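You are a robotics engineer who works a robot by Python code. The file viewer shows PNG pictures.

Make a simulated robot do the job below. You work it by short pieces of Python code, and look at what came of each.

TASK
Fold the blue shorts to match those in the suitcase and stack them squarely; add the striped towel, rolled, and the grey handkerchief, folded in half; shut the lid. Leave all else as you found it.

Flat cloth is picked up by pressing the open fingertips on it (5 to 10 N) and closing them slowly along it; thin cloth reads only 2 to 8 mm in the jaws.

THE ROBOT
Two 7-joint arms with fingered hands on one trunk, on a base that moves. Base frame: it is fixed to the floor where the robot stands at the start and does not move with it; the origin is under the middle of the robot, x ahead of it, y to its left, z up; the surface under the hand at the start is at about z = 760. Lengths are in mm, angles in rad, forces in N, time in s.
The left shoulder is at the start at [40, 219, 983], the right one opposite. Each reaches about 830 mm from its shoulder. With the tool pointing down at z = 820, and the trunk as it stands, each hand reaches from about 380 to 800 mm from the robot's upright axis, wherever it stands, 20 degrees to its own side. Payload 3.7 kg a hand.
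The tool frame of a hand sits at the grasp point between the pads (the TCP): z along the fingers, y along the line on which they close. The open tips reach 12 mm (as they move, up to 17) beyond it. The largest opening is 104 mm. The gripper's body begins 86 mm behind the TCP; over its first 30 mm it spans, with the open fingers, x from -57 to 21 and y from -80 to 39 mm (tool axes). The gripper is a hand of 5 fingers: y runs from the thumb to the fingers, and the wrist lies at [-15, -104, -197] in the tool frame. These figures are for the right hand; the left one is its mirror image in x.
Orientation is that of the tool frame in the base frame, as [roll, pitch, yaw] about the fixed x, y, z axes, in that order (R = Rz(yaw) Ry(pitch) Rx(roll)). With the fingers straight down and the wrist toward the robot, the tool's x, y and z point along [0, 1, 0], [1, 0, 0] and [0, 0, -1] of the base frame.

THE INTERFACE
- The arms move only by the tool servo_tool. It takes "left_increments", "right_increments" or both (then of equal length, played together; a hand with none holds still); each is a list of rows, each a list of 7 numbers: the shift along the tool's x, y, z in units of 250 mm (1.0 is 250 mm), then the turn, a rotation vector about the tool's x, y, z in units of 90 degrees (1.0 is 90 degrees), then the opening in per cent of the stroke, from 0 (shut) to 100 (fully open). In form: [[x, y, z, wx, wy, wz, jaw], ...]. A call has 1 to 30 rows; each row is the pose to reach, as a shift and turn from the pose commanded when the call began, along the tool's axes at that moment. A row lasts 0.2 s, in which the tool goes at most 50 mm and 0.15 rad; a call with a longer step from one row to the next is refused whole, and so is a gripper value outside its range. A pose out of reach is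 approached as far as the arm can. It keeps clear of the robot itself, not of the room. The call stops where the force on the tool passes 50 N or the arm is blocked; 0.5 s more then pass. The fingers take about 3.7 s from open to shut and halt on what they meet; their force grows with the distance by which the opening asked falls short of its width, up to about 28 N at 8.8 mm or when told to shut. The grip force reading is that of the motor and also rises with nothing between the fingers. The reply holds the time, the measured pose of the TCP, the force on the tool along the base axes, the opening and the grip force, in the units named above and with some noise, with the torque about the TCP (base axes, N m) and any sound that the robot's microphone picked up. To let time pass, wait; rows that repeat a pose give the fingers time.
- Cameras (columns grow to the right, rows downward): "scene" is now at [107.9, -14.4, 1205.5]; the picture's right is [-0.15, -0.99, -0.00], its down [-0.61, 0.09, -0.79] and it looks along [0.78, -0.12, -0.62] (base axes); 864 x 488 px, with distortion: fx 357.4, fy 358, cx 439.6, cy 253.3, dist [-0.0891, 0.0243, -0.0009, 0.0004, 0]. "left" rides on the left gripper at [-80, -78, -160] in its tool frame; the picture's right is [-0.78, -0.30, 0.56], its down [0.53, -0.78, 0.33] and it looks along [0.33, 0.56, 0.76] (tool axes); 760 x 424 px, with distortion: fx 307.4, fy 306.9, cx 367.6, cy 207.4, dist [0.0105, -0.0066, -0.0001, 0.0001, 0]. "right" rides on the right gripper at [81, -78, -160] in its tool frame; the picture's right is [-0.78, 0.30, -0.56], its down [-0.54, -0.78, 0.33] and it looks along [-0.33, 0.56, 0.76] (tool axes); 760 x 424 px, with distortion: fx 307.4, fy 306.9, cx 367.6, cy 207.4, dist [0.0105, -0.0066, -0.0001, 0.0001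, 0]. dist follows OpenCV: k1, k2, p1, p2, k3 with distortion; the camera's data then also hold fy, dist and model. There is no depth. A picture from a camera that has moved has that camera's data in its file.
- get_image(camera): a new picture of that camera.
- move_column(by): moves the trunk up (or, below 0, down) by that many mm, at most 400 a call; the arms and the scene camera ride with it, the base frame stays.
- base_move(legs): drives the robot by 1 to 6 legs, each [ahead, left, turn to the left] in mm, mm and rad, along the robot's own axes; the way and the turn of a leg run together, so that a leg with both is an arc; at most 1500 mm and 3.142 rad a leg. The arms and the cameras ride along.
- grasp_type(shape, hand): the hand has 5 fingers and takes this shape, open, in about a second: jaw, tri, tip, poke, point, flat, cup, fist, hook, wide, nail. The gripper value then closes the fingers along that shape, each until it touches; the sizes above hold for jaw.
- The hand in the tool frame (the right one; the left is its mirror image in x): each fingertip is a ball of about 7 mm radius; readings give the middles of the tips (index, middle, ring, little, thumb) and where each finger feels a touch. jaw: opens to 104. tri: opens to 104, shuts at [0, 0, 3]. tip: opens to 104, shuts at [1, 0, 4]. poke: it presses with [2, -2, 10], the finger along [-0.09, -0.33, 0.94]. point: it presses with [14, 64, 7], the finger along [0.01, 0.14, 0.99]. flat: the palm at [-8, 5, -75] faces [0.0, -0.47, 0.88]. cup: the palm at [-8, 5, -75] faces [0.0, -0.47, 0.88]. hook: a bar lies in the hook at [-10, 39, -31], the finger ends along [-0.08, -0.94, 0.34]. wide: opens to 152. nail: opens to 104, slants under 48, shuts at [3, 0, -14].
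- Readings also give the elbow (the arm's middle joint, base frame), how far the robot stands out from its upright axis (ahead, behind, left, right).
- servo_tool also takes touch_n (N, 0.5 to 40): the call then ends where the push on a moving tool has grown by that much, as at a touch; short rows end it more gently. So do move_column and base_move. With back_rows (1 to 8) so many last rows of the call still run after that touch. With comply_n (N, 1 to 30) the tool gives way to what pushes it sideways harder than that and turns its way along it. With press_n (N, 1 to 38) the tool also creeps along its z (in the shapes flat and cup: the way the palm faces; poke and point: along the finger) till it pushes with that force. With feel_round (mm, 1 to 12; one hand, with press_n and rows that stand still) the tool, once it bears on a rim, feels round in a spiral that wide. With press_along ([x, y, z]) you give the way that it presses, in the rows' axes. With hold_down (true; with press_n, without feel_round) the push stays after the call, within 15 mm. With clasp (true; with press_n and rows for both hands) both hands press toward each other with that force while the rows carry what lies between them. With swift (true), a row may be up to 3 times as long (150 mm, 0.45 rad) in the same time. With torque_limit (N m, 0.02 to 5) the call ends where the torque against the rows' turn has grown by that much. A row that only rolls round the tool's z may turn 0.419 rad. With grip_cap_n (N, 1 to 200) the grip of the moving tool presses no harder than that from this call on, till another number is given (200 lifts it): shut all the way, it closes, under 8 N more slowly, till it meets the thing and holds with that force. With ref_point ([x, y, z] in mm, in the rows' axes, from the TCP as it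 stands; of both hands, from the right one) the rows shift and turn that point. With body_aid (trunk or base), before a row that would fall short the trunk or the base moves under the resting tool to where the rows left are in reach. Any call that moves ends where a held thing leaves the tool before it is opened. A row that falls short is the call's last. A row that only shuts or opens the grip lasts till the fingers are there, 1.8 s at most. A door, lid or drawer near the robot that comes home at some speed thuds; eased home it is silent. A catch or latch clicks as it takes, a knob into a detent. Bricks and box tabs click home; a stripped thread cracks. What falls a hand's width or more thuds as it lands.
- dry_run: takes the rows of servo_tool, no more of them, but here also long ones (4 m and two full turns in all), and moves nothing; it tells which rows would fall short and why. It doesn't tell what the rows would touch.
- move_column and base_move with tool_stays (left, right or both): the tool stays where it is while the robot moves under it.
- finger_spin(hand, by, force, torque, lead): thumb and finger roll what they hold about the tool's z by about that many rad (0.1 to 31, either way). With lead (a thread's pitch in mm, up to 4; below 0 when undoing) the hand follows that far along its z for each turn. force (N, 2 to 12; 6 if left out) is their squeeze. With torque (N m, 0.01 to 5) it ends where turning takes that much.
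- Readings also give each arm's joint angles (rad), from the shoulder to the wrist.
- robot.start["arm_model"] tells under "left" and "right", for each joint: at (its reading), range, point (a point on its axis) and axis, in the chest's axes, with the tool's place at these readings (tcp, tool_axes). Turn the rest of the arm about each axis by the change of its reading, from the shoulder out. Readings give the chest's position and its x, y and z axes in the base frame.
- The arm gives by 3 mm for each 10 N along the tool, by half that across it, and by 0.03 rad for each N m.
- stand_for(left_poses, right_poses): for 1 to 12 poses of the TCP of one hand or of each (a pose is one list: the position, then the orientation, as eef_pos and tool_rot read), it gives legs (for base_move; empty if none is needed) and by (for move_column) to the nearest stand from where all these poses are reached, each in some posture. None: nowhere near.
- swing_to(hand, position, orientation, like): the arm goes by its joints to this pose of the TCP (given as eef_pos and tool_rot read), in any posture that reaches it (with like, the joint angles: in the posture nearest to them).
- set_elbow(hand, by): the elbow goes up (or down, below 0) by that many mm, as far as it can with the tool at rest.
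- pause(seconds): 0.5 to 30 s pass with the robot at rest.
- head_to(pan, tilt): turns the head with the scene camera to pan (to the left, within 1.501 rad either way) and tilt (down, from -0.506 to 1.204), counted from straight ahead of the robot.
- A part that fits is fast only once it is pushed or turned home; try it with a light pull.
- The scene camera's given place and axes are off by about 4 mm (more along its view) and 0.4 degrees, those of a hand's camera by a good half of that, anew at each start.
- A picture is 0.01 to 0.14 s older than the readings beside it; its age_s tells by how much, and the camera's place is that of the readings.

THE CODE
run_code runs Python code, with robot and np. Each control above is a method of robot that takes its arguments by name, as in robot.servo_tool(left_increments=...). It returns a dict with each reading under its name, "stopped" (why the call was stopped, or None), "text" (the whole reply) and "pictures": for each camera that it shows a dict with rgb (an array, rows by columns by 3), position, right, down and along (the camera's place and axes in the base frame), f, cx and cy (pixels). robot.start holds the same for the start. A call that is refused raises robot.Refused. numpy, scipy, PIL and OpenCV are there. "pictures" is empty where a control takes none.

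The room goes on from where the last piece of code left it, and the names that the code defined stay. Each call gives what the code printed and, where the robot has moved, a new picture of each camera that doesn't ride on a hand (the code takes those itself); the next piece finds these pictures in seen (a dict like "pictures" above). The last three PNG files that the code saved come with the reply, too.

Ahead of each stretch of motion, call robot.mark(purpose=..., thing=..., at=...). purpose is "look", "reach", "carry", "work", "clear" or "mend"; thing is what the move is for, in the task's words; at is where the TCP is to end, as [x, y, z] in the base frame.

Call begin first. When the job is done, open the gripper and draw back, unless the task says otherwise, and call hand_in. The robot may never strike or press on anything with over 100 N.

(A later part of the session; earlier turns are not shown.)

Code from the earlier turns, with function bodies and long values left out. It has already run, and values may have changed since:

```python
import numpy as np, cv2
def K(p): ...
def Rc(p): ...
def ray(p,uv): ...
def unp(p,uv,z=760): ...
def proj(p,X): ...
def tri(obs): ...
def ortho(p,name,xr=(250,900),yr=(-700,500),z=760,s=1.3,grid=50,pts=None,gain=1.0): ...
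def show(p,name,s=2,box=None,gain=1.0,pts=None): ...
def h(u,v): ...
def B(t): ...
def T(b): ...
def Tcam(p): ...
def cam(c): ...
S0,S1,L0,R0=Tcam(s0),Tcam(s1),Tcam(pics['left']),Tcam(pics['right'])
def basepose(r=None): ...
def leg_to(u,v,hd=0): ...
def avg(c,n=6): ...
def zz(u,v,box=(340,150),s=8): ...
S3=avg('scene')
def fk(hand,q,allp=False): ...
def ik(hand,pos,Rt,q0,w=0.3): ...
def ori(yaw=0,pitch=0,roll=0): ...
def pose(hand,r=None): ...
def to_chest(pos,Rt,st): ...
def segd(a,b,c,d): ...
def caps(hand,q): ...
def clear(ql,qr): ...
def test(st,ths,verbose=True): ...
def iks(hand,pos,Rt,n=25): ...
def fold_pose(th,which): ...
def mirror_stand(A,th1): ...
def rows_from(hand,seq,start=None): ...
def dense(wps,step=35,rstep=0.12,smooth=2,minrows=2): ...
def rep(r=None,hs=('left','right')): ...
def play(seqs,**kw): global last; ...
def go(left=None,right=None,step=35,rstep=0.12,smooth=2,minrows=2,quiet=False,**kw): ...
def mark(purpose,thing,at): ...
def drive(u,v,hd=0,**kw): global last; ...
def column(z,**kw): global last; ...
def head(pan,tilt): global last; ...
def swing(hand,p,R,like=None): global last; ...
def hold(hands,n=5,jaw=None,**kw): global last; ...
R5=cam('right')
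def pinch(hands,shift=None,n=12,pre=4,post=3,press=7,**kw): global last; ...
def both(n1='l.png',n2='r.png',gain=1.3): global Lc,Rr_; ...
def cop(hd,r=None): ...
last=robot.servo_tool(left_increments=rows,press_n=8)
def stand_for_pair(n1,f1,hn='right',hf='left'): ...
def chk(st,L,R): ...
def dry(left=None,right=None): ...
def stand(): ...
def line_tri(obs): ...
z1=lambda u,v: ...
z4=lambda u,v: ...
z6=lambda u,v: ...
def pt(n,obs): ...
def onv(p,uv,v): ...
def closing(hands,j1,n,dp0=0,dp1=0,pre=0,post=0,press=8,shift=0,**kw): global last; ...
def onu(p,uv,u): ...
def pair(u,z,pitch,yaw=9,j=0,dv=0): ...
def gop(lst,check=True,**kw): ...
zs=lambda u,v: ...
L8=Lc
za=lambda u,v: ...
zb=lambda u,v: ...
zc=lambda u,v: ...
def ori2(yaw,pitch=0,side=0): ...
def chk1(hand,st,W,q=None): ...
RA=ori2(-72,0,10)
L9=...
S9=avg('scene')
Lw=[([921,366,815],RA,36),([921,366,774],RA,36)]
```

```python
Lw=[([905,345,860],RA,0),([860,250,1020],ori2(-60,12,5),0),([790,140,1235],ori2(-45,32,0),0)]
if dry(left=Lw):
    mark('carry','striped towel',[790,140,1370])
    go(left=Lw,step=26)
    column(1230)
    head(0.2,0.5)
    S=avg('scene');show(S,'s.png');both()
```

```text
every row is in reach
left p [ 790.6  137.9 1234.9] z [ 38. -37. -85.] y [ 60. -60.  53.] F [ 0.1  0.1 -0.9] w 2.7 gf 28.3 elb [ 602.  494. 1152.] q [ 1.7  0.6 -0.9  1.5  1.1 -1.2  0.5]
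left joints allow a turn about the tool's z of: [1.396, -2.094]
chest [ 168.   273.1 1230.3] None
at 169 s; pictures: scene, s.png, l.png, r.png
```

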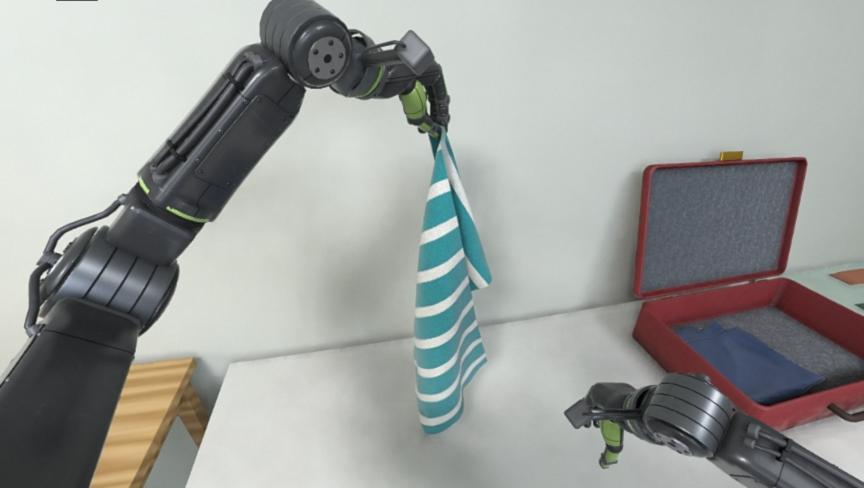

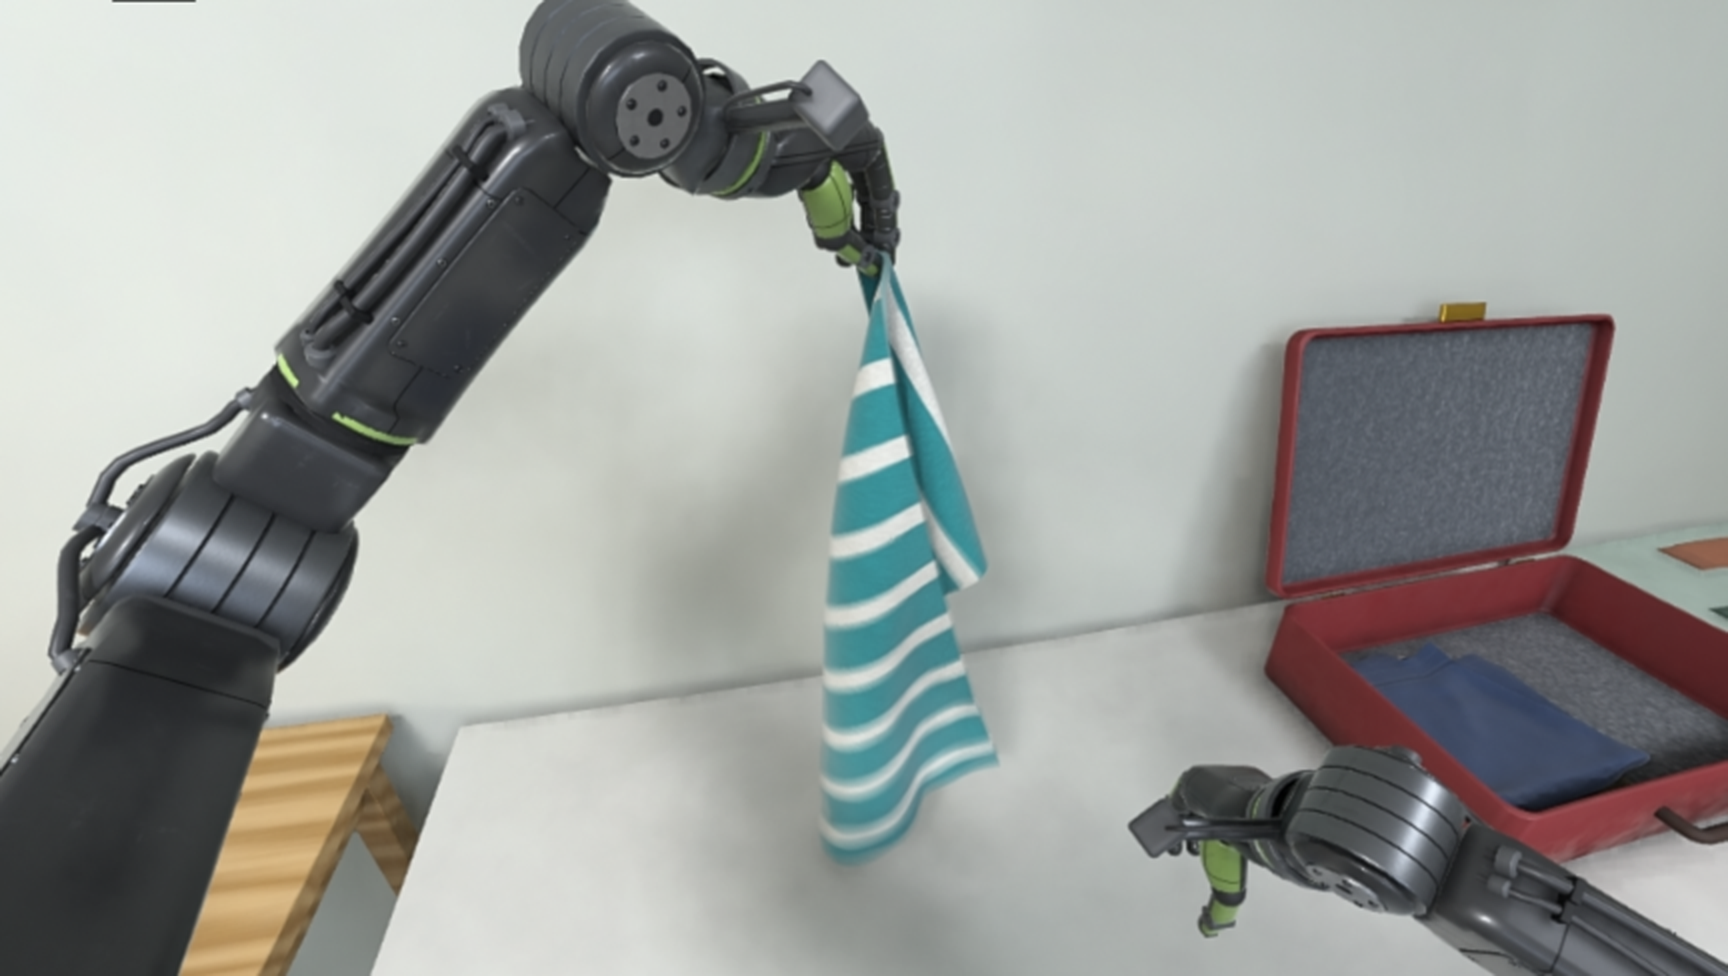

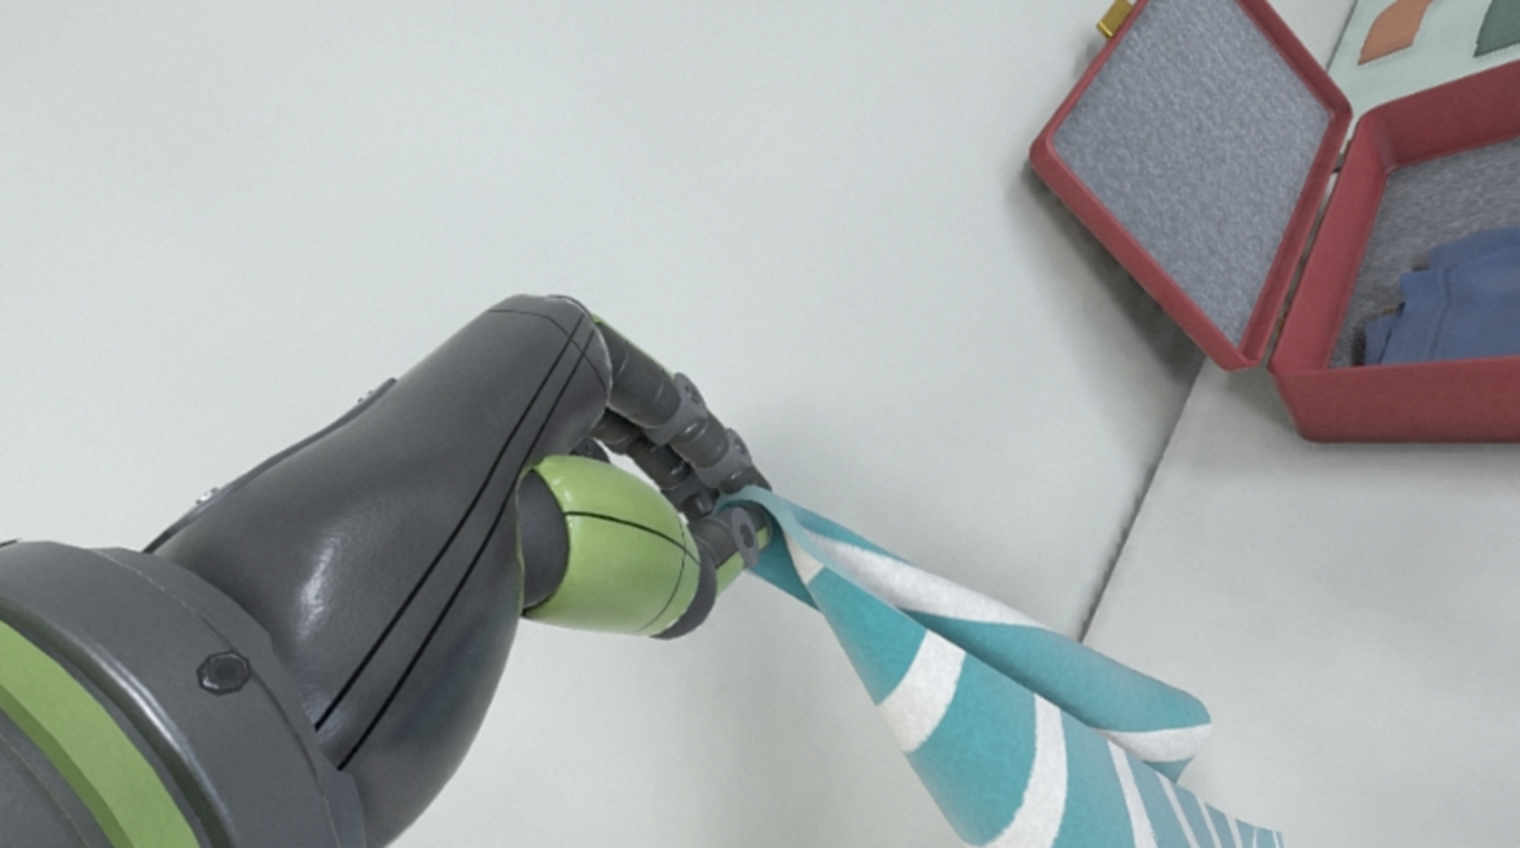

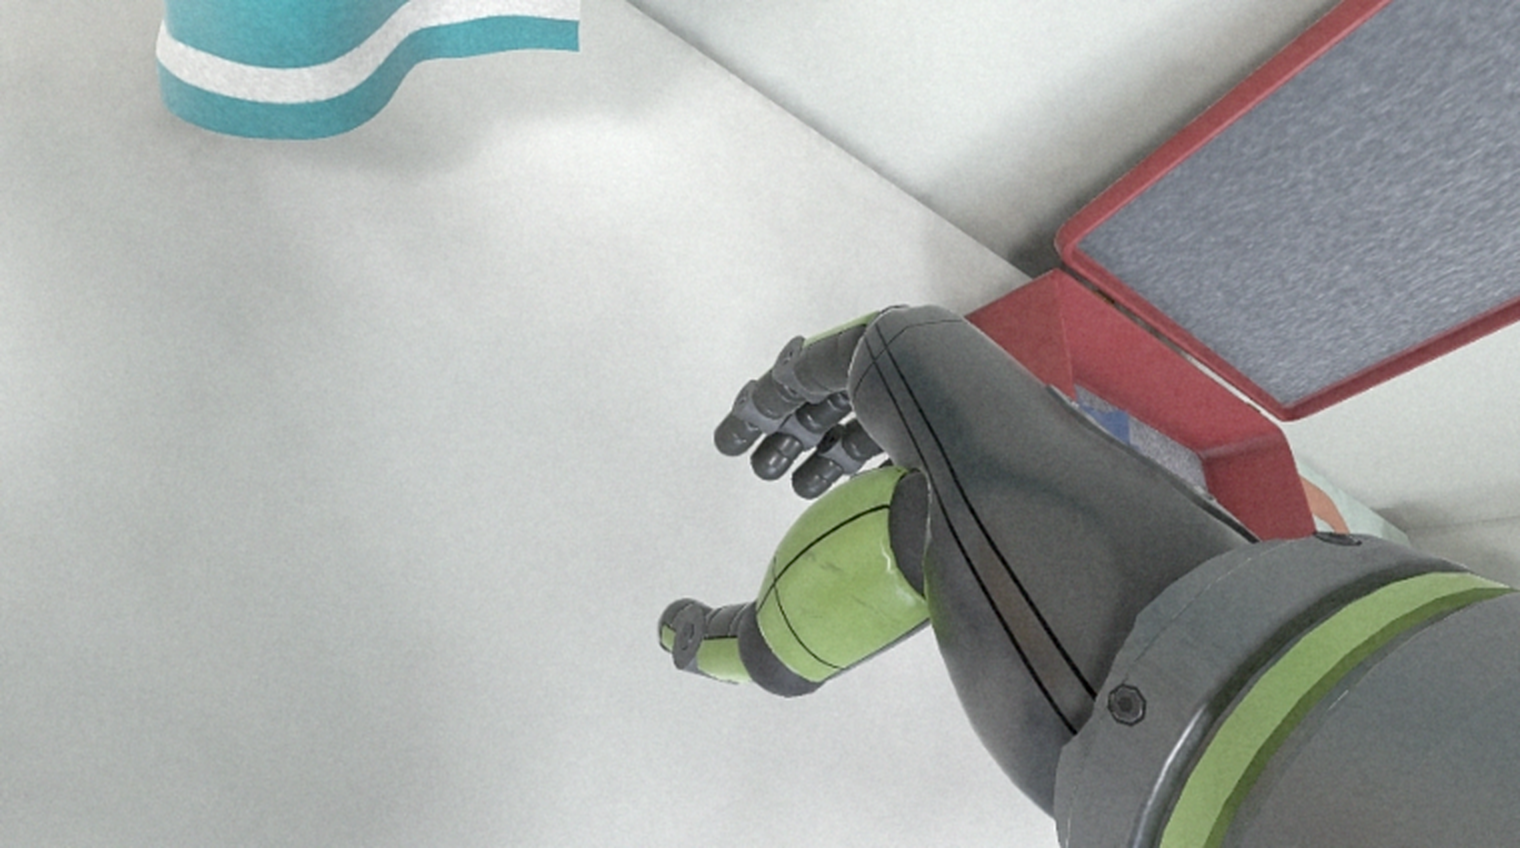

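```python
S10=avg('scene');L10=avg('left')
mark('reach','striped towel',[636,-140,960])
drive(160,0,0,tool_stays='left')
rep()
S11=avg('scene');show(S11,'s.png',s=3,box=(250,60,650,488));both()
```

```text
base 162.2 0.7 -0.3 None
left p [ 791.   140.  1370.1] z [ 38. -37. -85.] y [ 60. -60.  53.] F [ 0.3 -0.2 -1. ] w 2.7 gf 27.8 elb [ 476.  375. 1273.] q [ 1.7  0.6 -0.8  1.2  1.5 -1.2 -0.2]
right p [ 639.6 -149.7  960. ] z [  -1.    0. -100.] y [99. 15. -1.] F [ 0.7  0.5 -0.1] w 50.5 gf 0.1 elb [ 397. -432. 1101.] q [ 0.9  0.8 -1.1  2.1  0.7 -1.4  1. ]
at 181 s; pictures: scene, s.png, l.png, r.png
```

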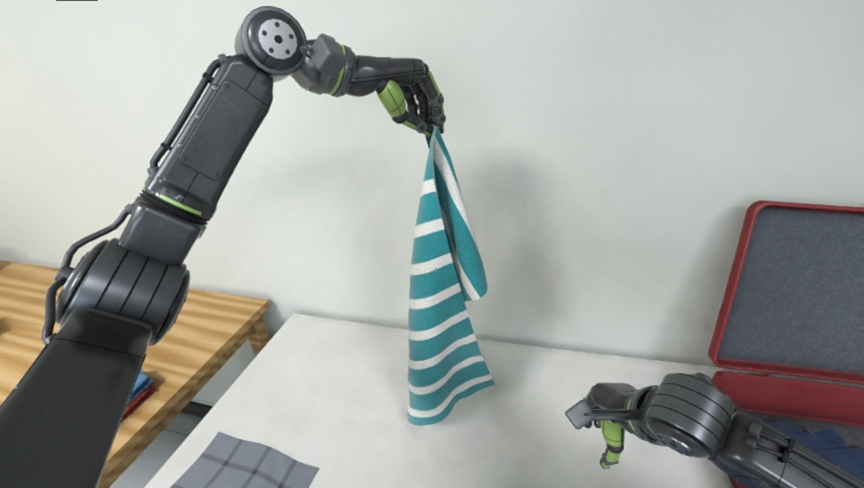

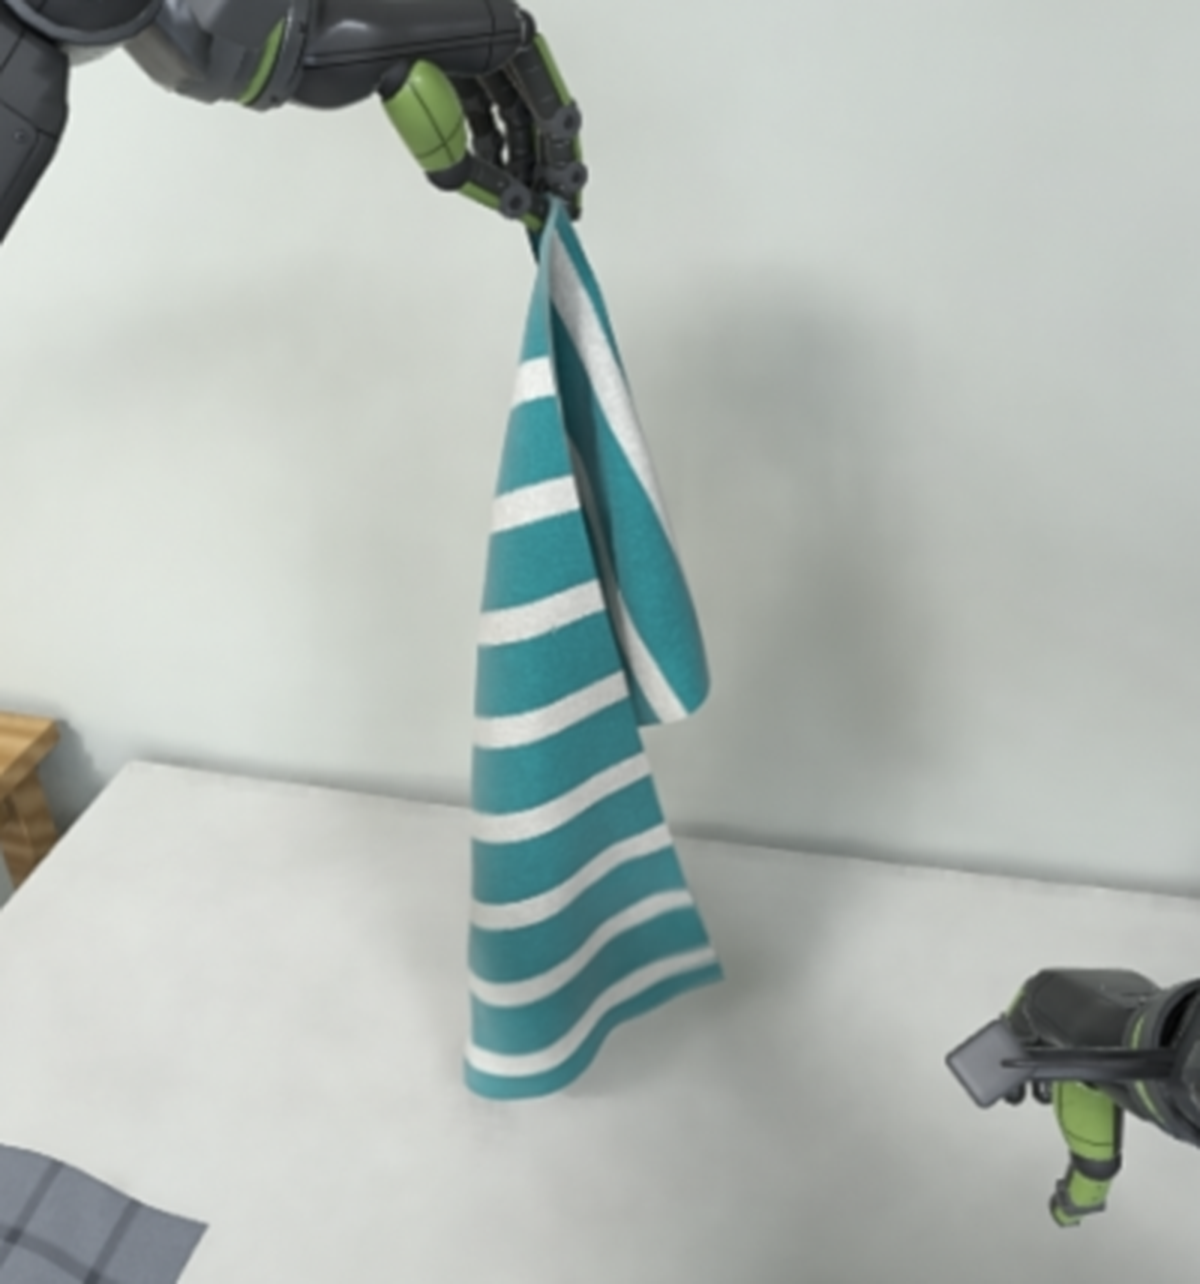

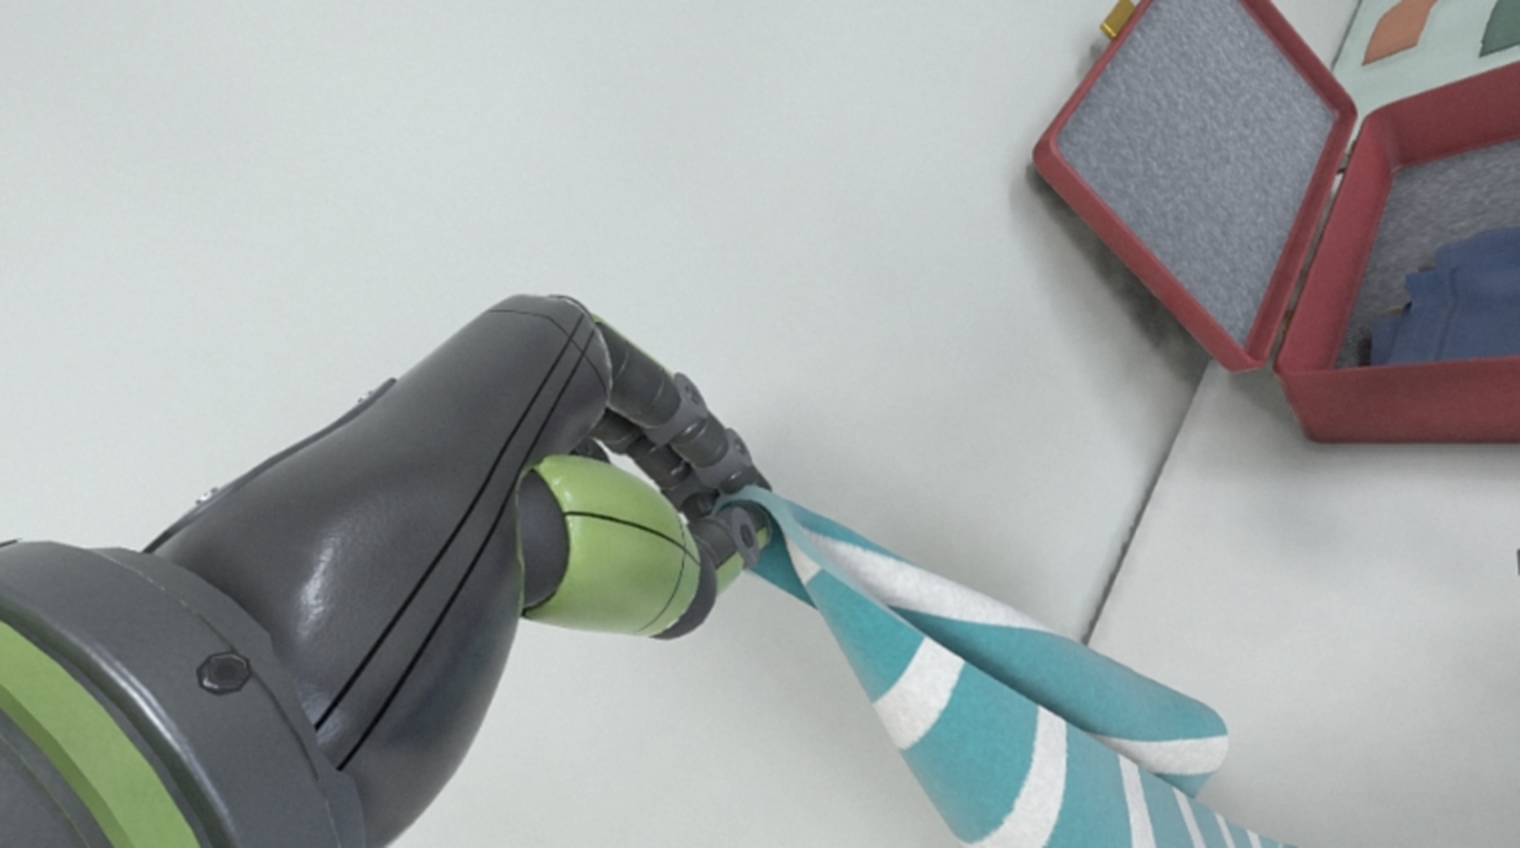

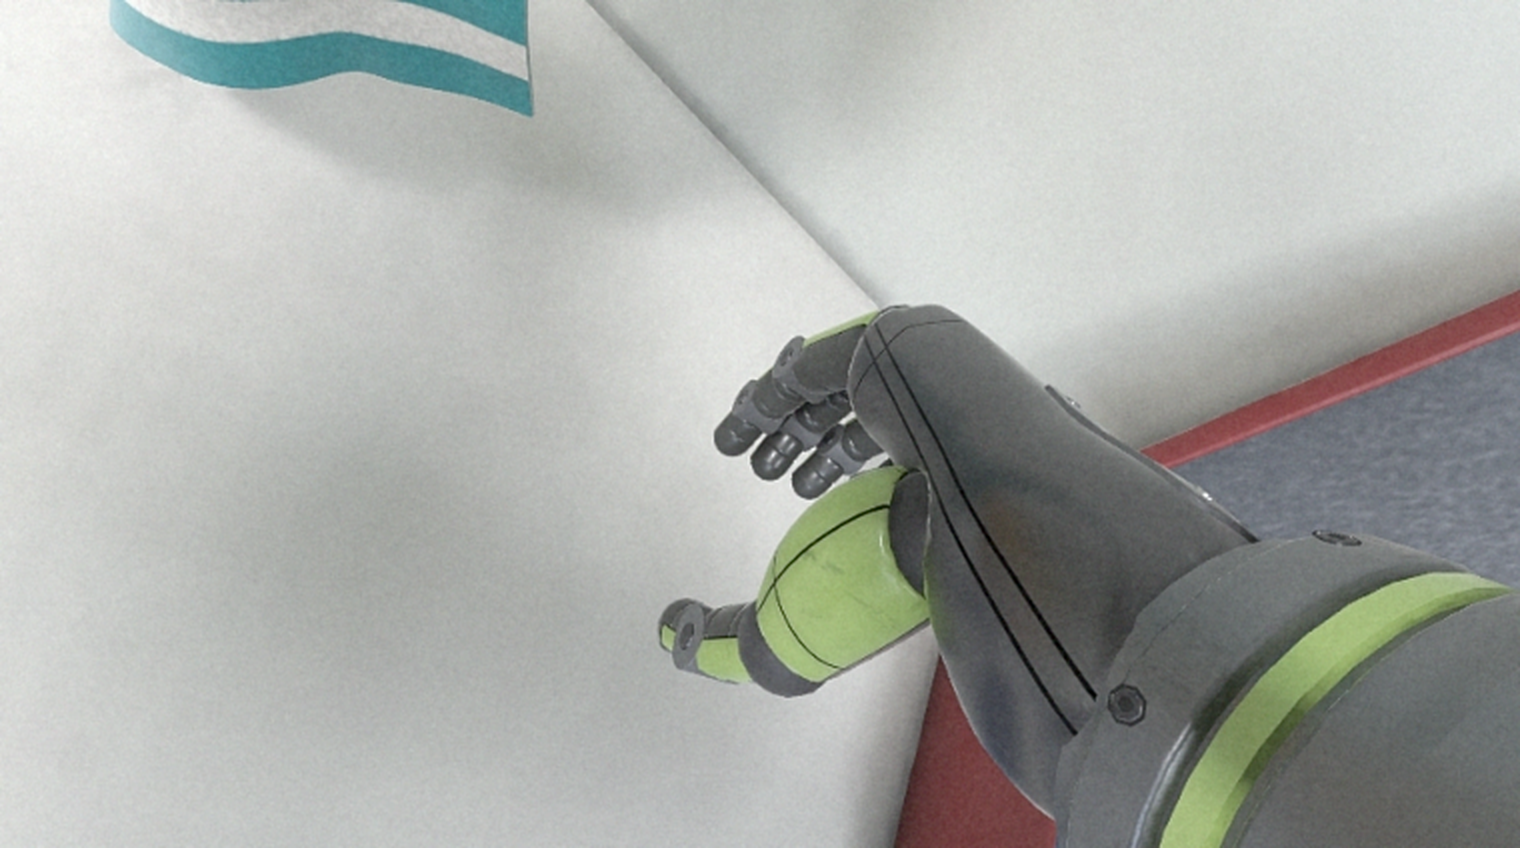

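```python
S11=avg('scene',3);R11=avg('right',3)
z3=lambda u,v: zz(u,v,(250,60),3)
Bp=pt('B',[(S11,z3(724,978)),(R11,h(533,116))])
pt('stripe low',[(S11,z3(716,957)),(R11,h(529,82))])
pt('stripe up',[(S11,z3(711,945)),(R11,h(526,46))])
pt('wave',[(S11,z3(612,1025)),(R11,h(352,71))])
print(pose('left')[0],np.linalg.norm(Bp-pose('left')[0]))
print(pt('B from S10',[(S11,z3(724,978)),(S10,h(997,763))]))
show(R11,'r.png');show(S11,'s.png',s=3,box=(250,60,650,488))
```

```text
B [795.9  12.6 876.3] [1.2 1.2]
stripe low [797.1  19.9 892.1] [0.5 0.5]
stripe up [788.8  23.8 913.1] [0.3 0.3]
wave [766.7  86.  844.3] [0.4 0.4]
[ 791.   140.  1370.1] 510.03477820072885
B from S10 [752.2  15.  902.6] [14.4 14.4]
[752.2  15.  902.6]
at 181 s; pictures: r.png, s.png
```

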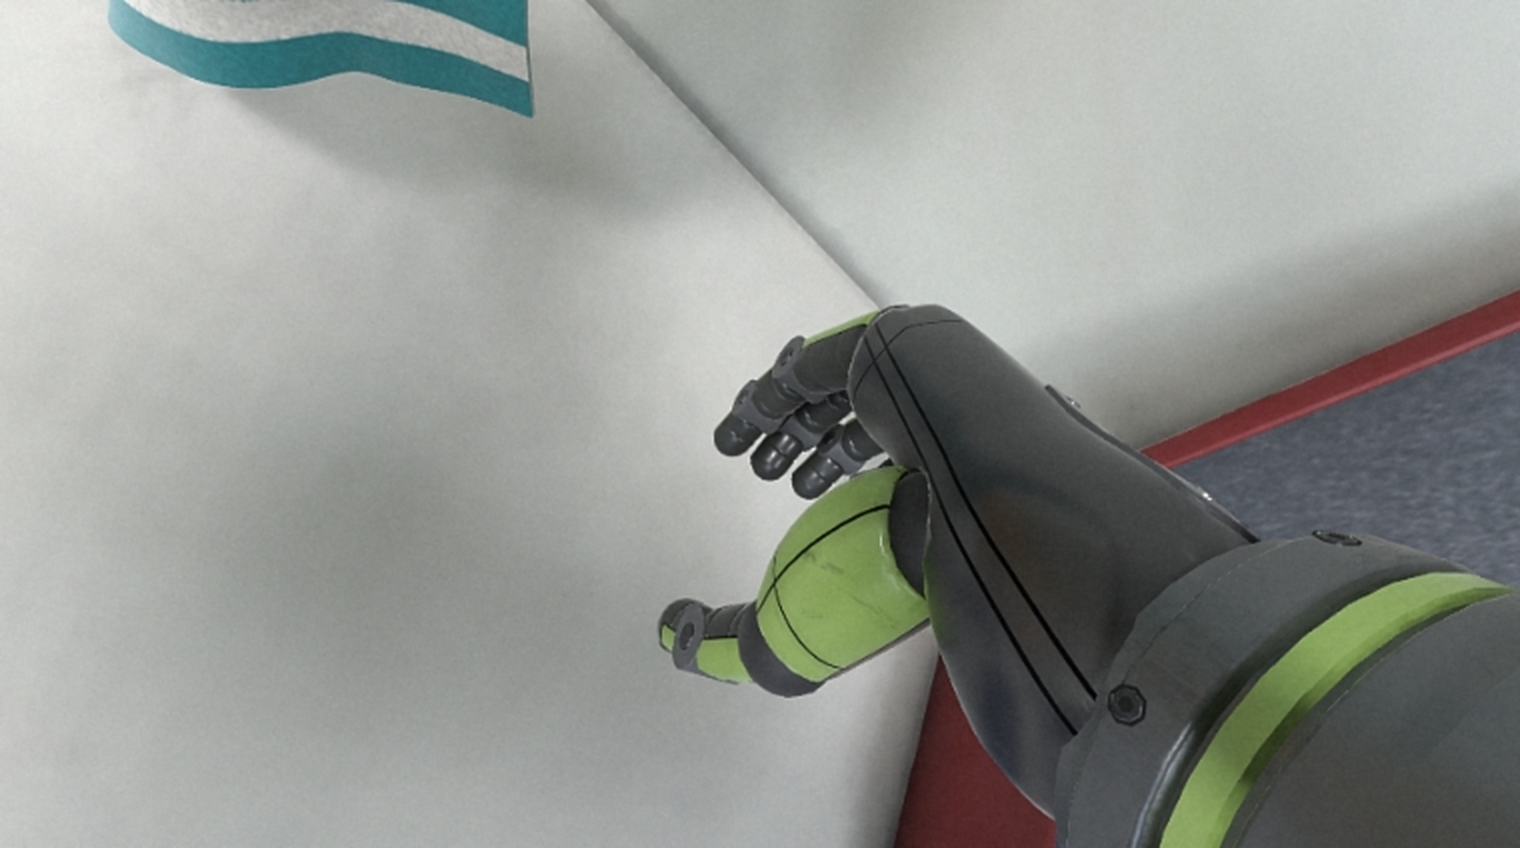

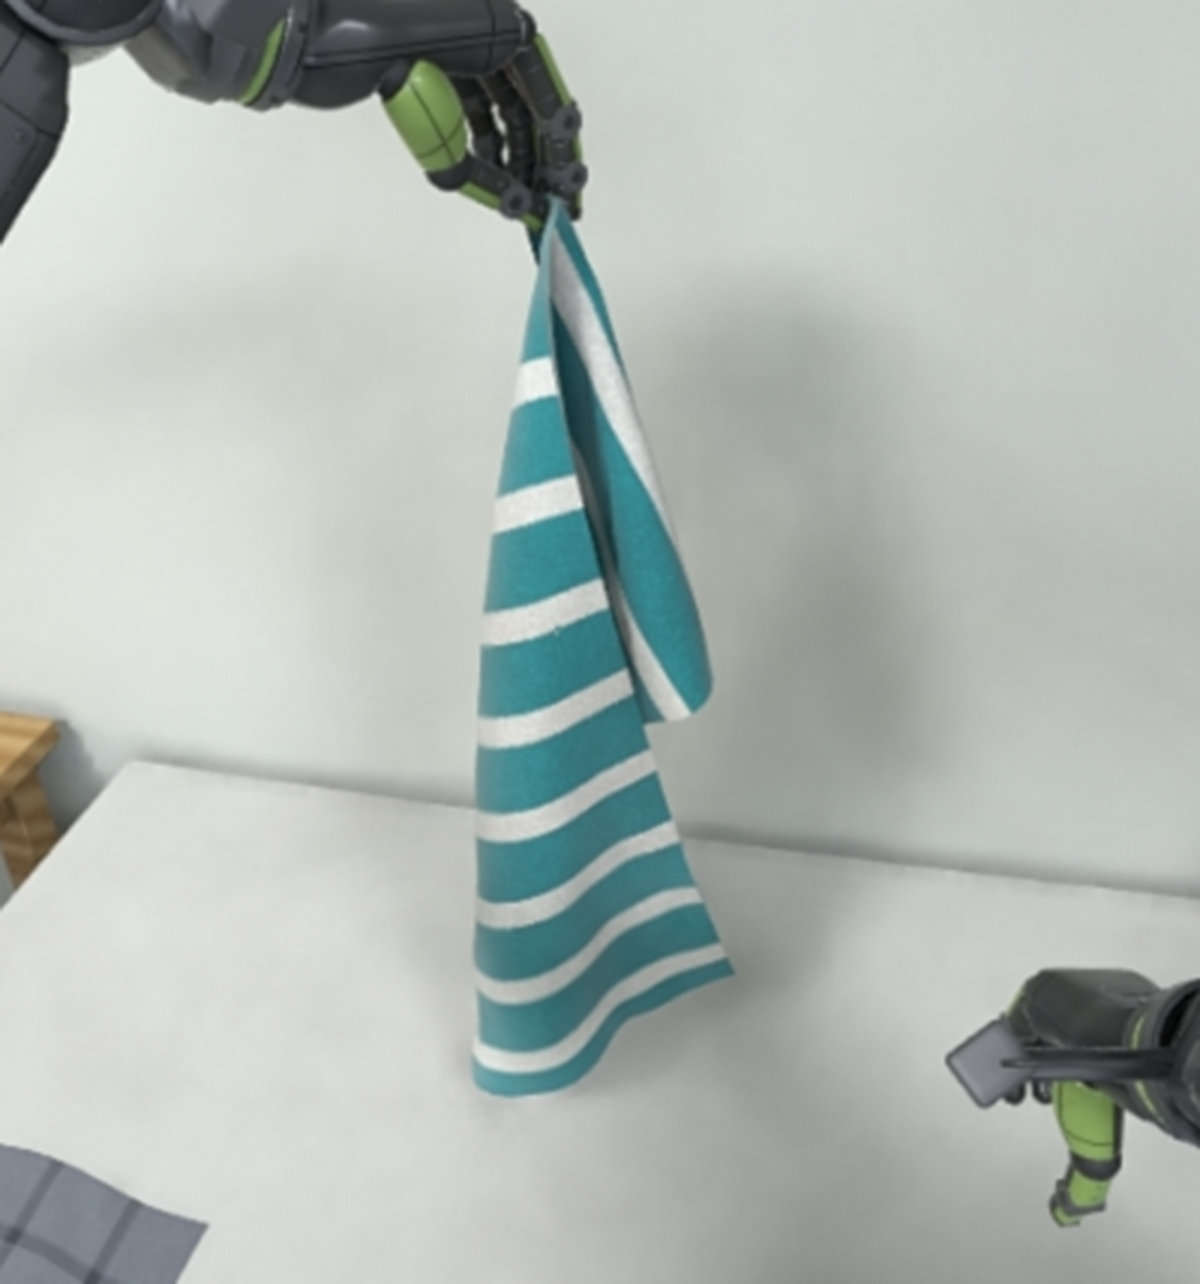

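```python
RB=ori(0,0,65)
Rw=[([730,-110,950],ori(3,0,40),60),([791,-42,925],RB,60)]
if dry(right=Rw+[([789,32,890],RB,60)]):
    mark('reach','striped towel',[791,-42,925])
    go(right=Rw,step=26)
    S12=cam('scene');R12=cam('right');show(R12,'r.png');show(S12,'s.png',s=6,box=(400,300,620,460))
```

```text
every row is in reach
right p [790.3 -41.8 924.3] z [  0.  91. -42.] y [100.  -0.   0.] F [0.  0.5 0.3] w 62.6 gf 0.0 elb [ 408. -328. 1016.] q [ 0.7  0.4 -0.7  1.1  1.6 -0.6  0.3]
right joints allow a turn about the tool's z of: [1.745, -0.698]
at 185 s; pictures: scene, r.png, s.png
```

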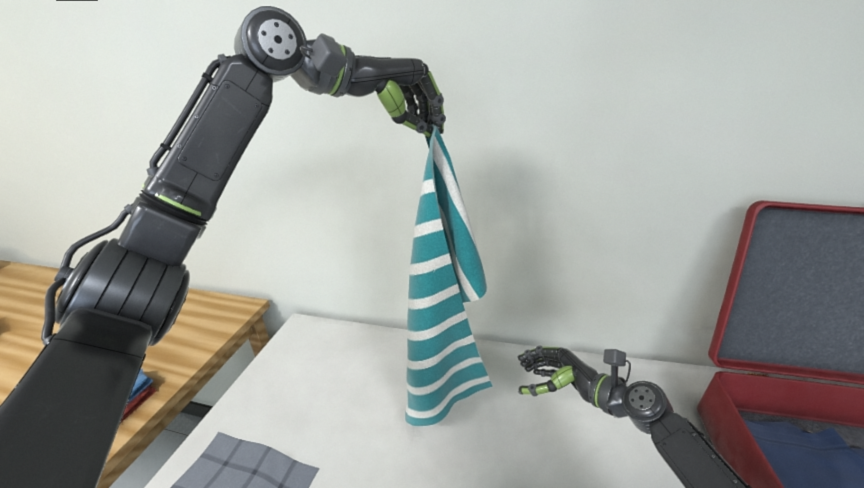

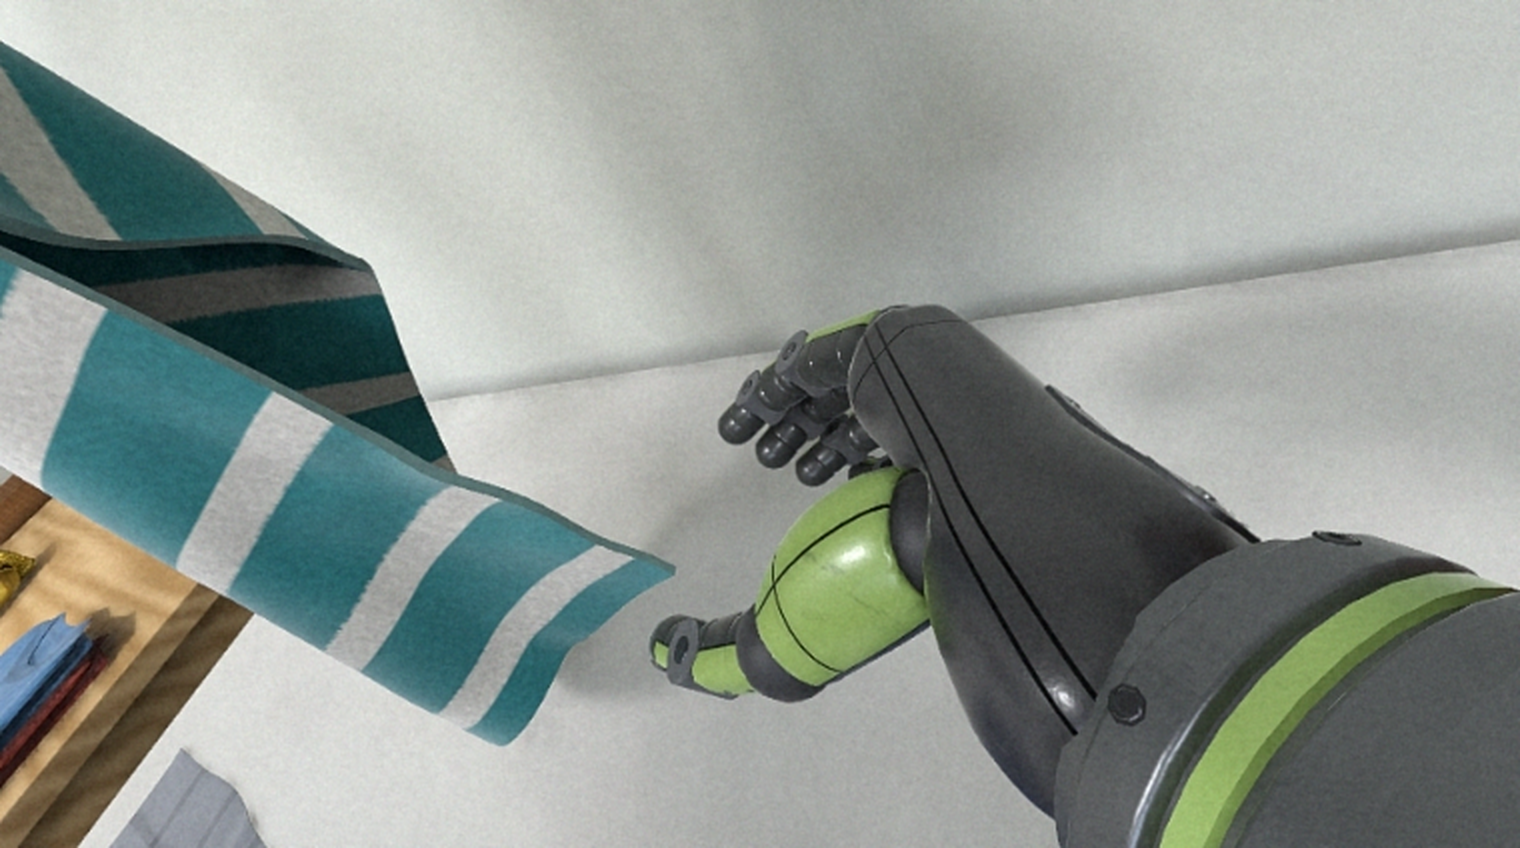

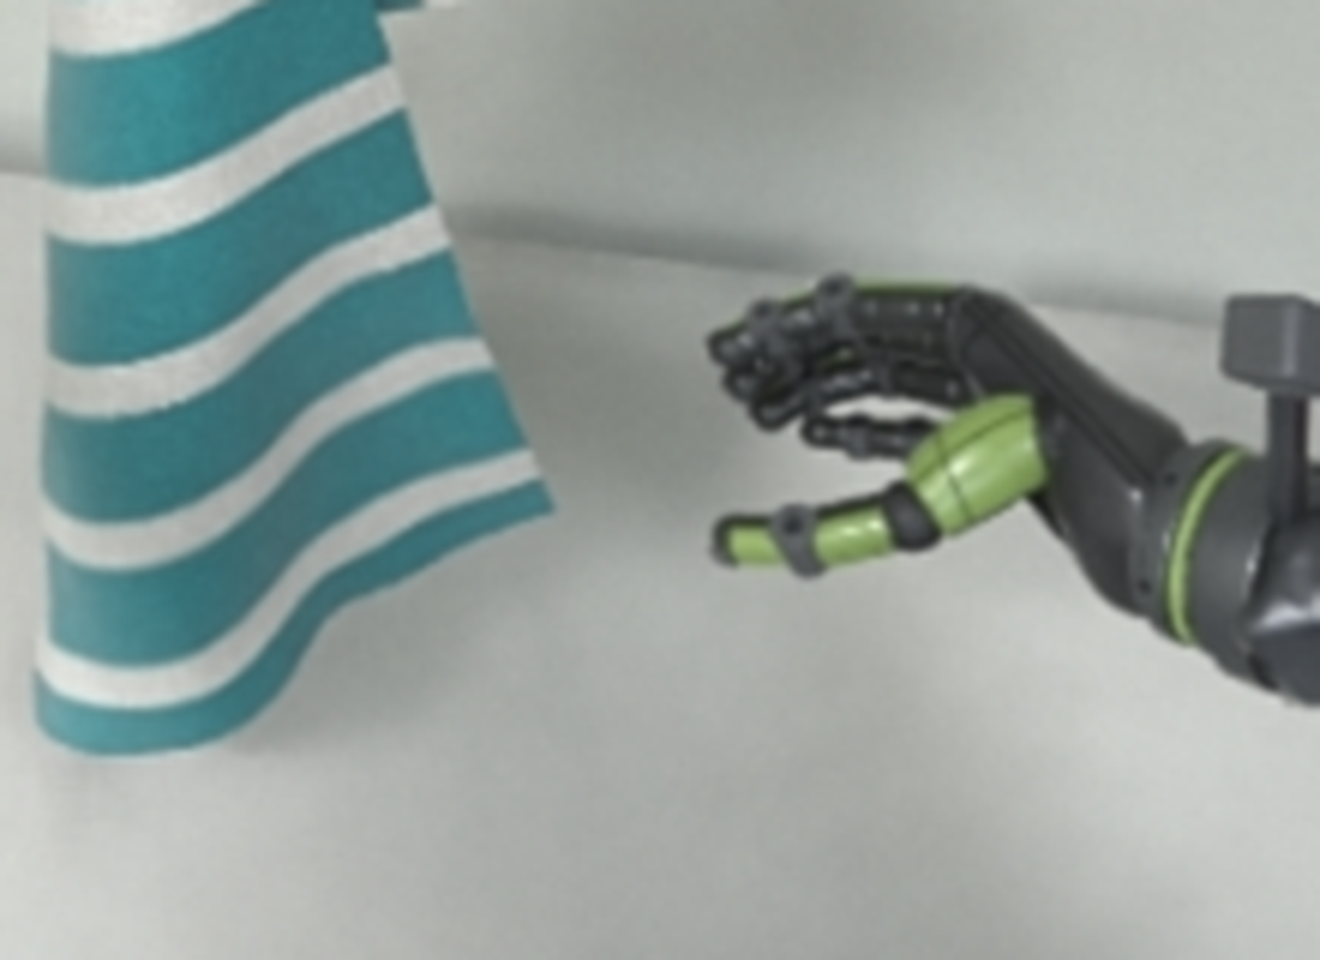

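```python
z6_=lambda u,v: zz(u,v,(400,300),6)
Bp=pt('B',[(S12,z6_(555,510)),(R12,h(676,572))])
s1_=pt('stripe',[(S12,z6_(528,448)),(R12,h(598,545))])
pt('B right cam only',[(R11,h(533,116)),(R12,h(676,572))])
tgt=np.array([Bp[0]-4,Bp[1]+19,Bp[2]+16]);print(tgt)
if np.linalg.norm(tgt-[789,32,890])<25:
    mark('reach','striped towel',tgt)
    go(right=[(tgt,RB,55)],step=16)
    show(cam('right'),'a.png',s=3,box=(200,120,550,424))
    go(right=[(None,None,0)],minrows=11,smooth=0)
    show(cam('right'),'b.png',s=3,box=(200,120,550,424))
```

```text
B [795.5  11.1 879.2] [0.1 0.1]
stripe [788.5  22.3 914.3] [0.4 0.4]
B right cam only [795.9  12.  878.1] [0.2 0.2]
[791.5  30.1 895.2]
right p [792.3  29.2 895.6] z [ -0.  91. -42.] y [100.   0.  -0.] F [-0.2  0.5  0.1] w 57.8 gf 0.0 elb [ 419. -275. 1008.] q [ 0.7  0.2 -0.8  1.   1.6 -0.5  0.2]
right joints allow a turn about the tool's z of: [0.0, 0.0]
right p [792.2  29.2 895.4] z [ -0.  91. -42.] y [100.   0.  -0.] F [-0.2  0.6  0. ] w 8.9 gf 27.6 elb [ 419. -275. 1008.] q [ 0.7  0.2 -0.8  1.   1.6 -0.5  0.2]
left_mean force: [0.05, -0.09, -0.85]
right_mean force: [-0.08, 0.35, 0.13]
right joints allow a turn about the tool's z of: [0.0, 0.0]
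at 192 s; pictures: scene, a.png, b.png
```

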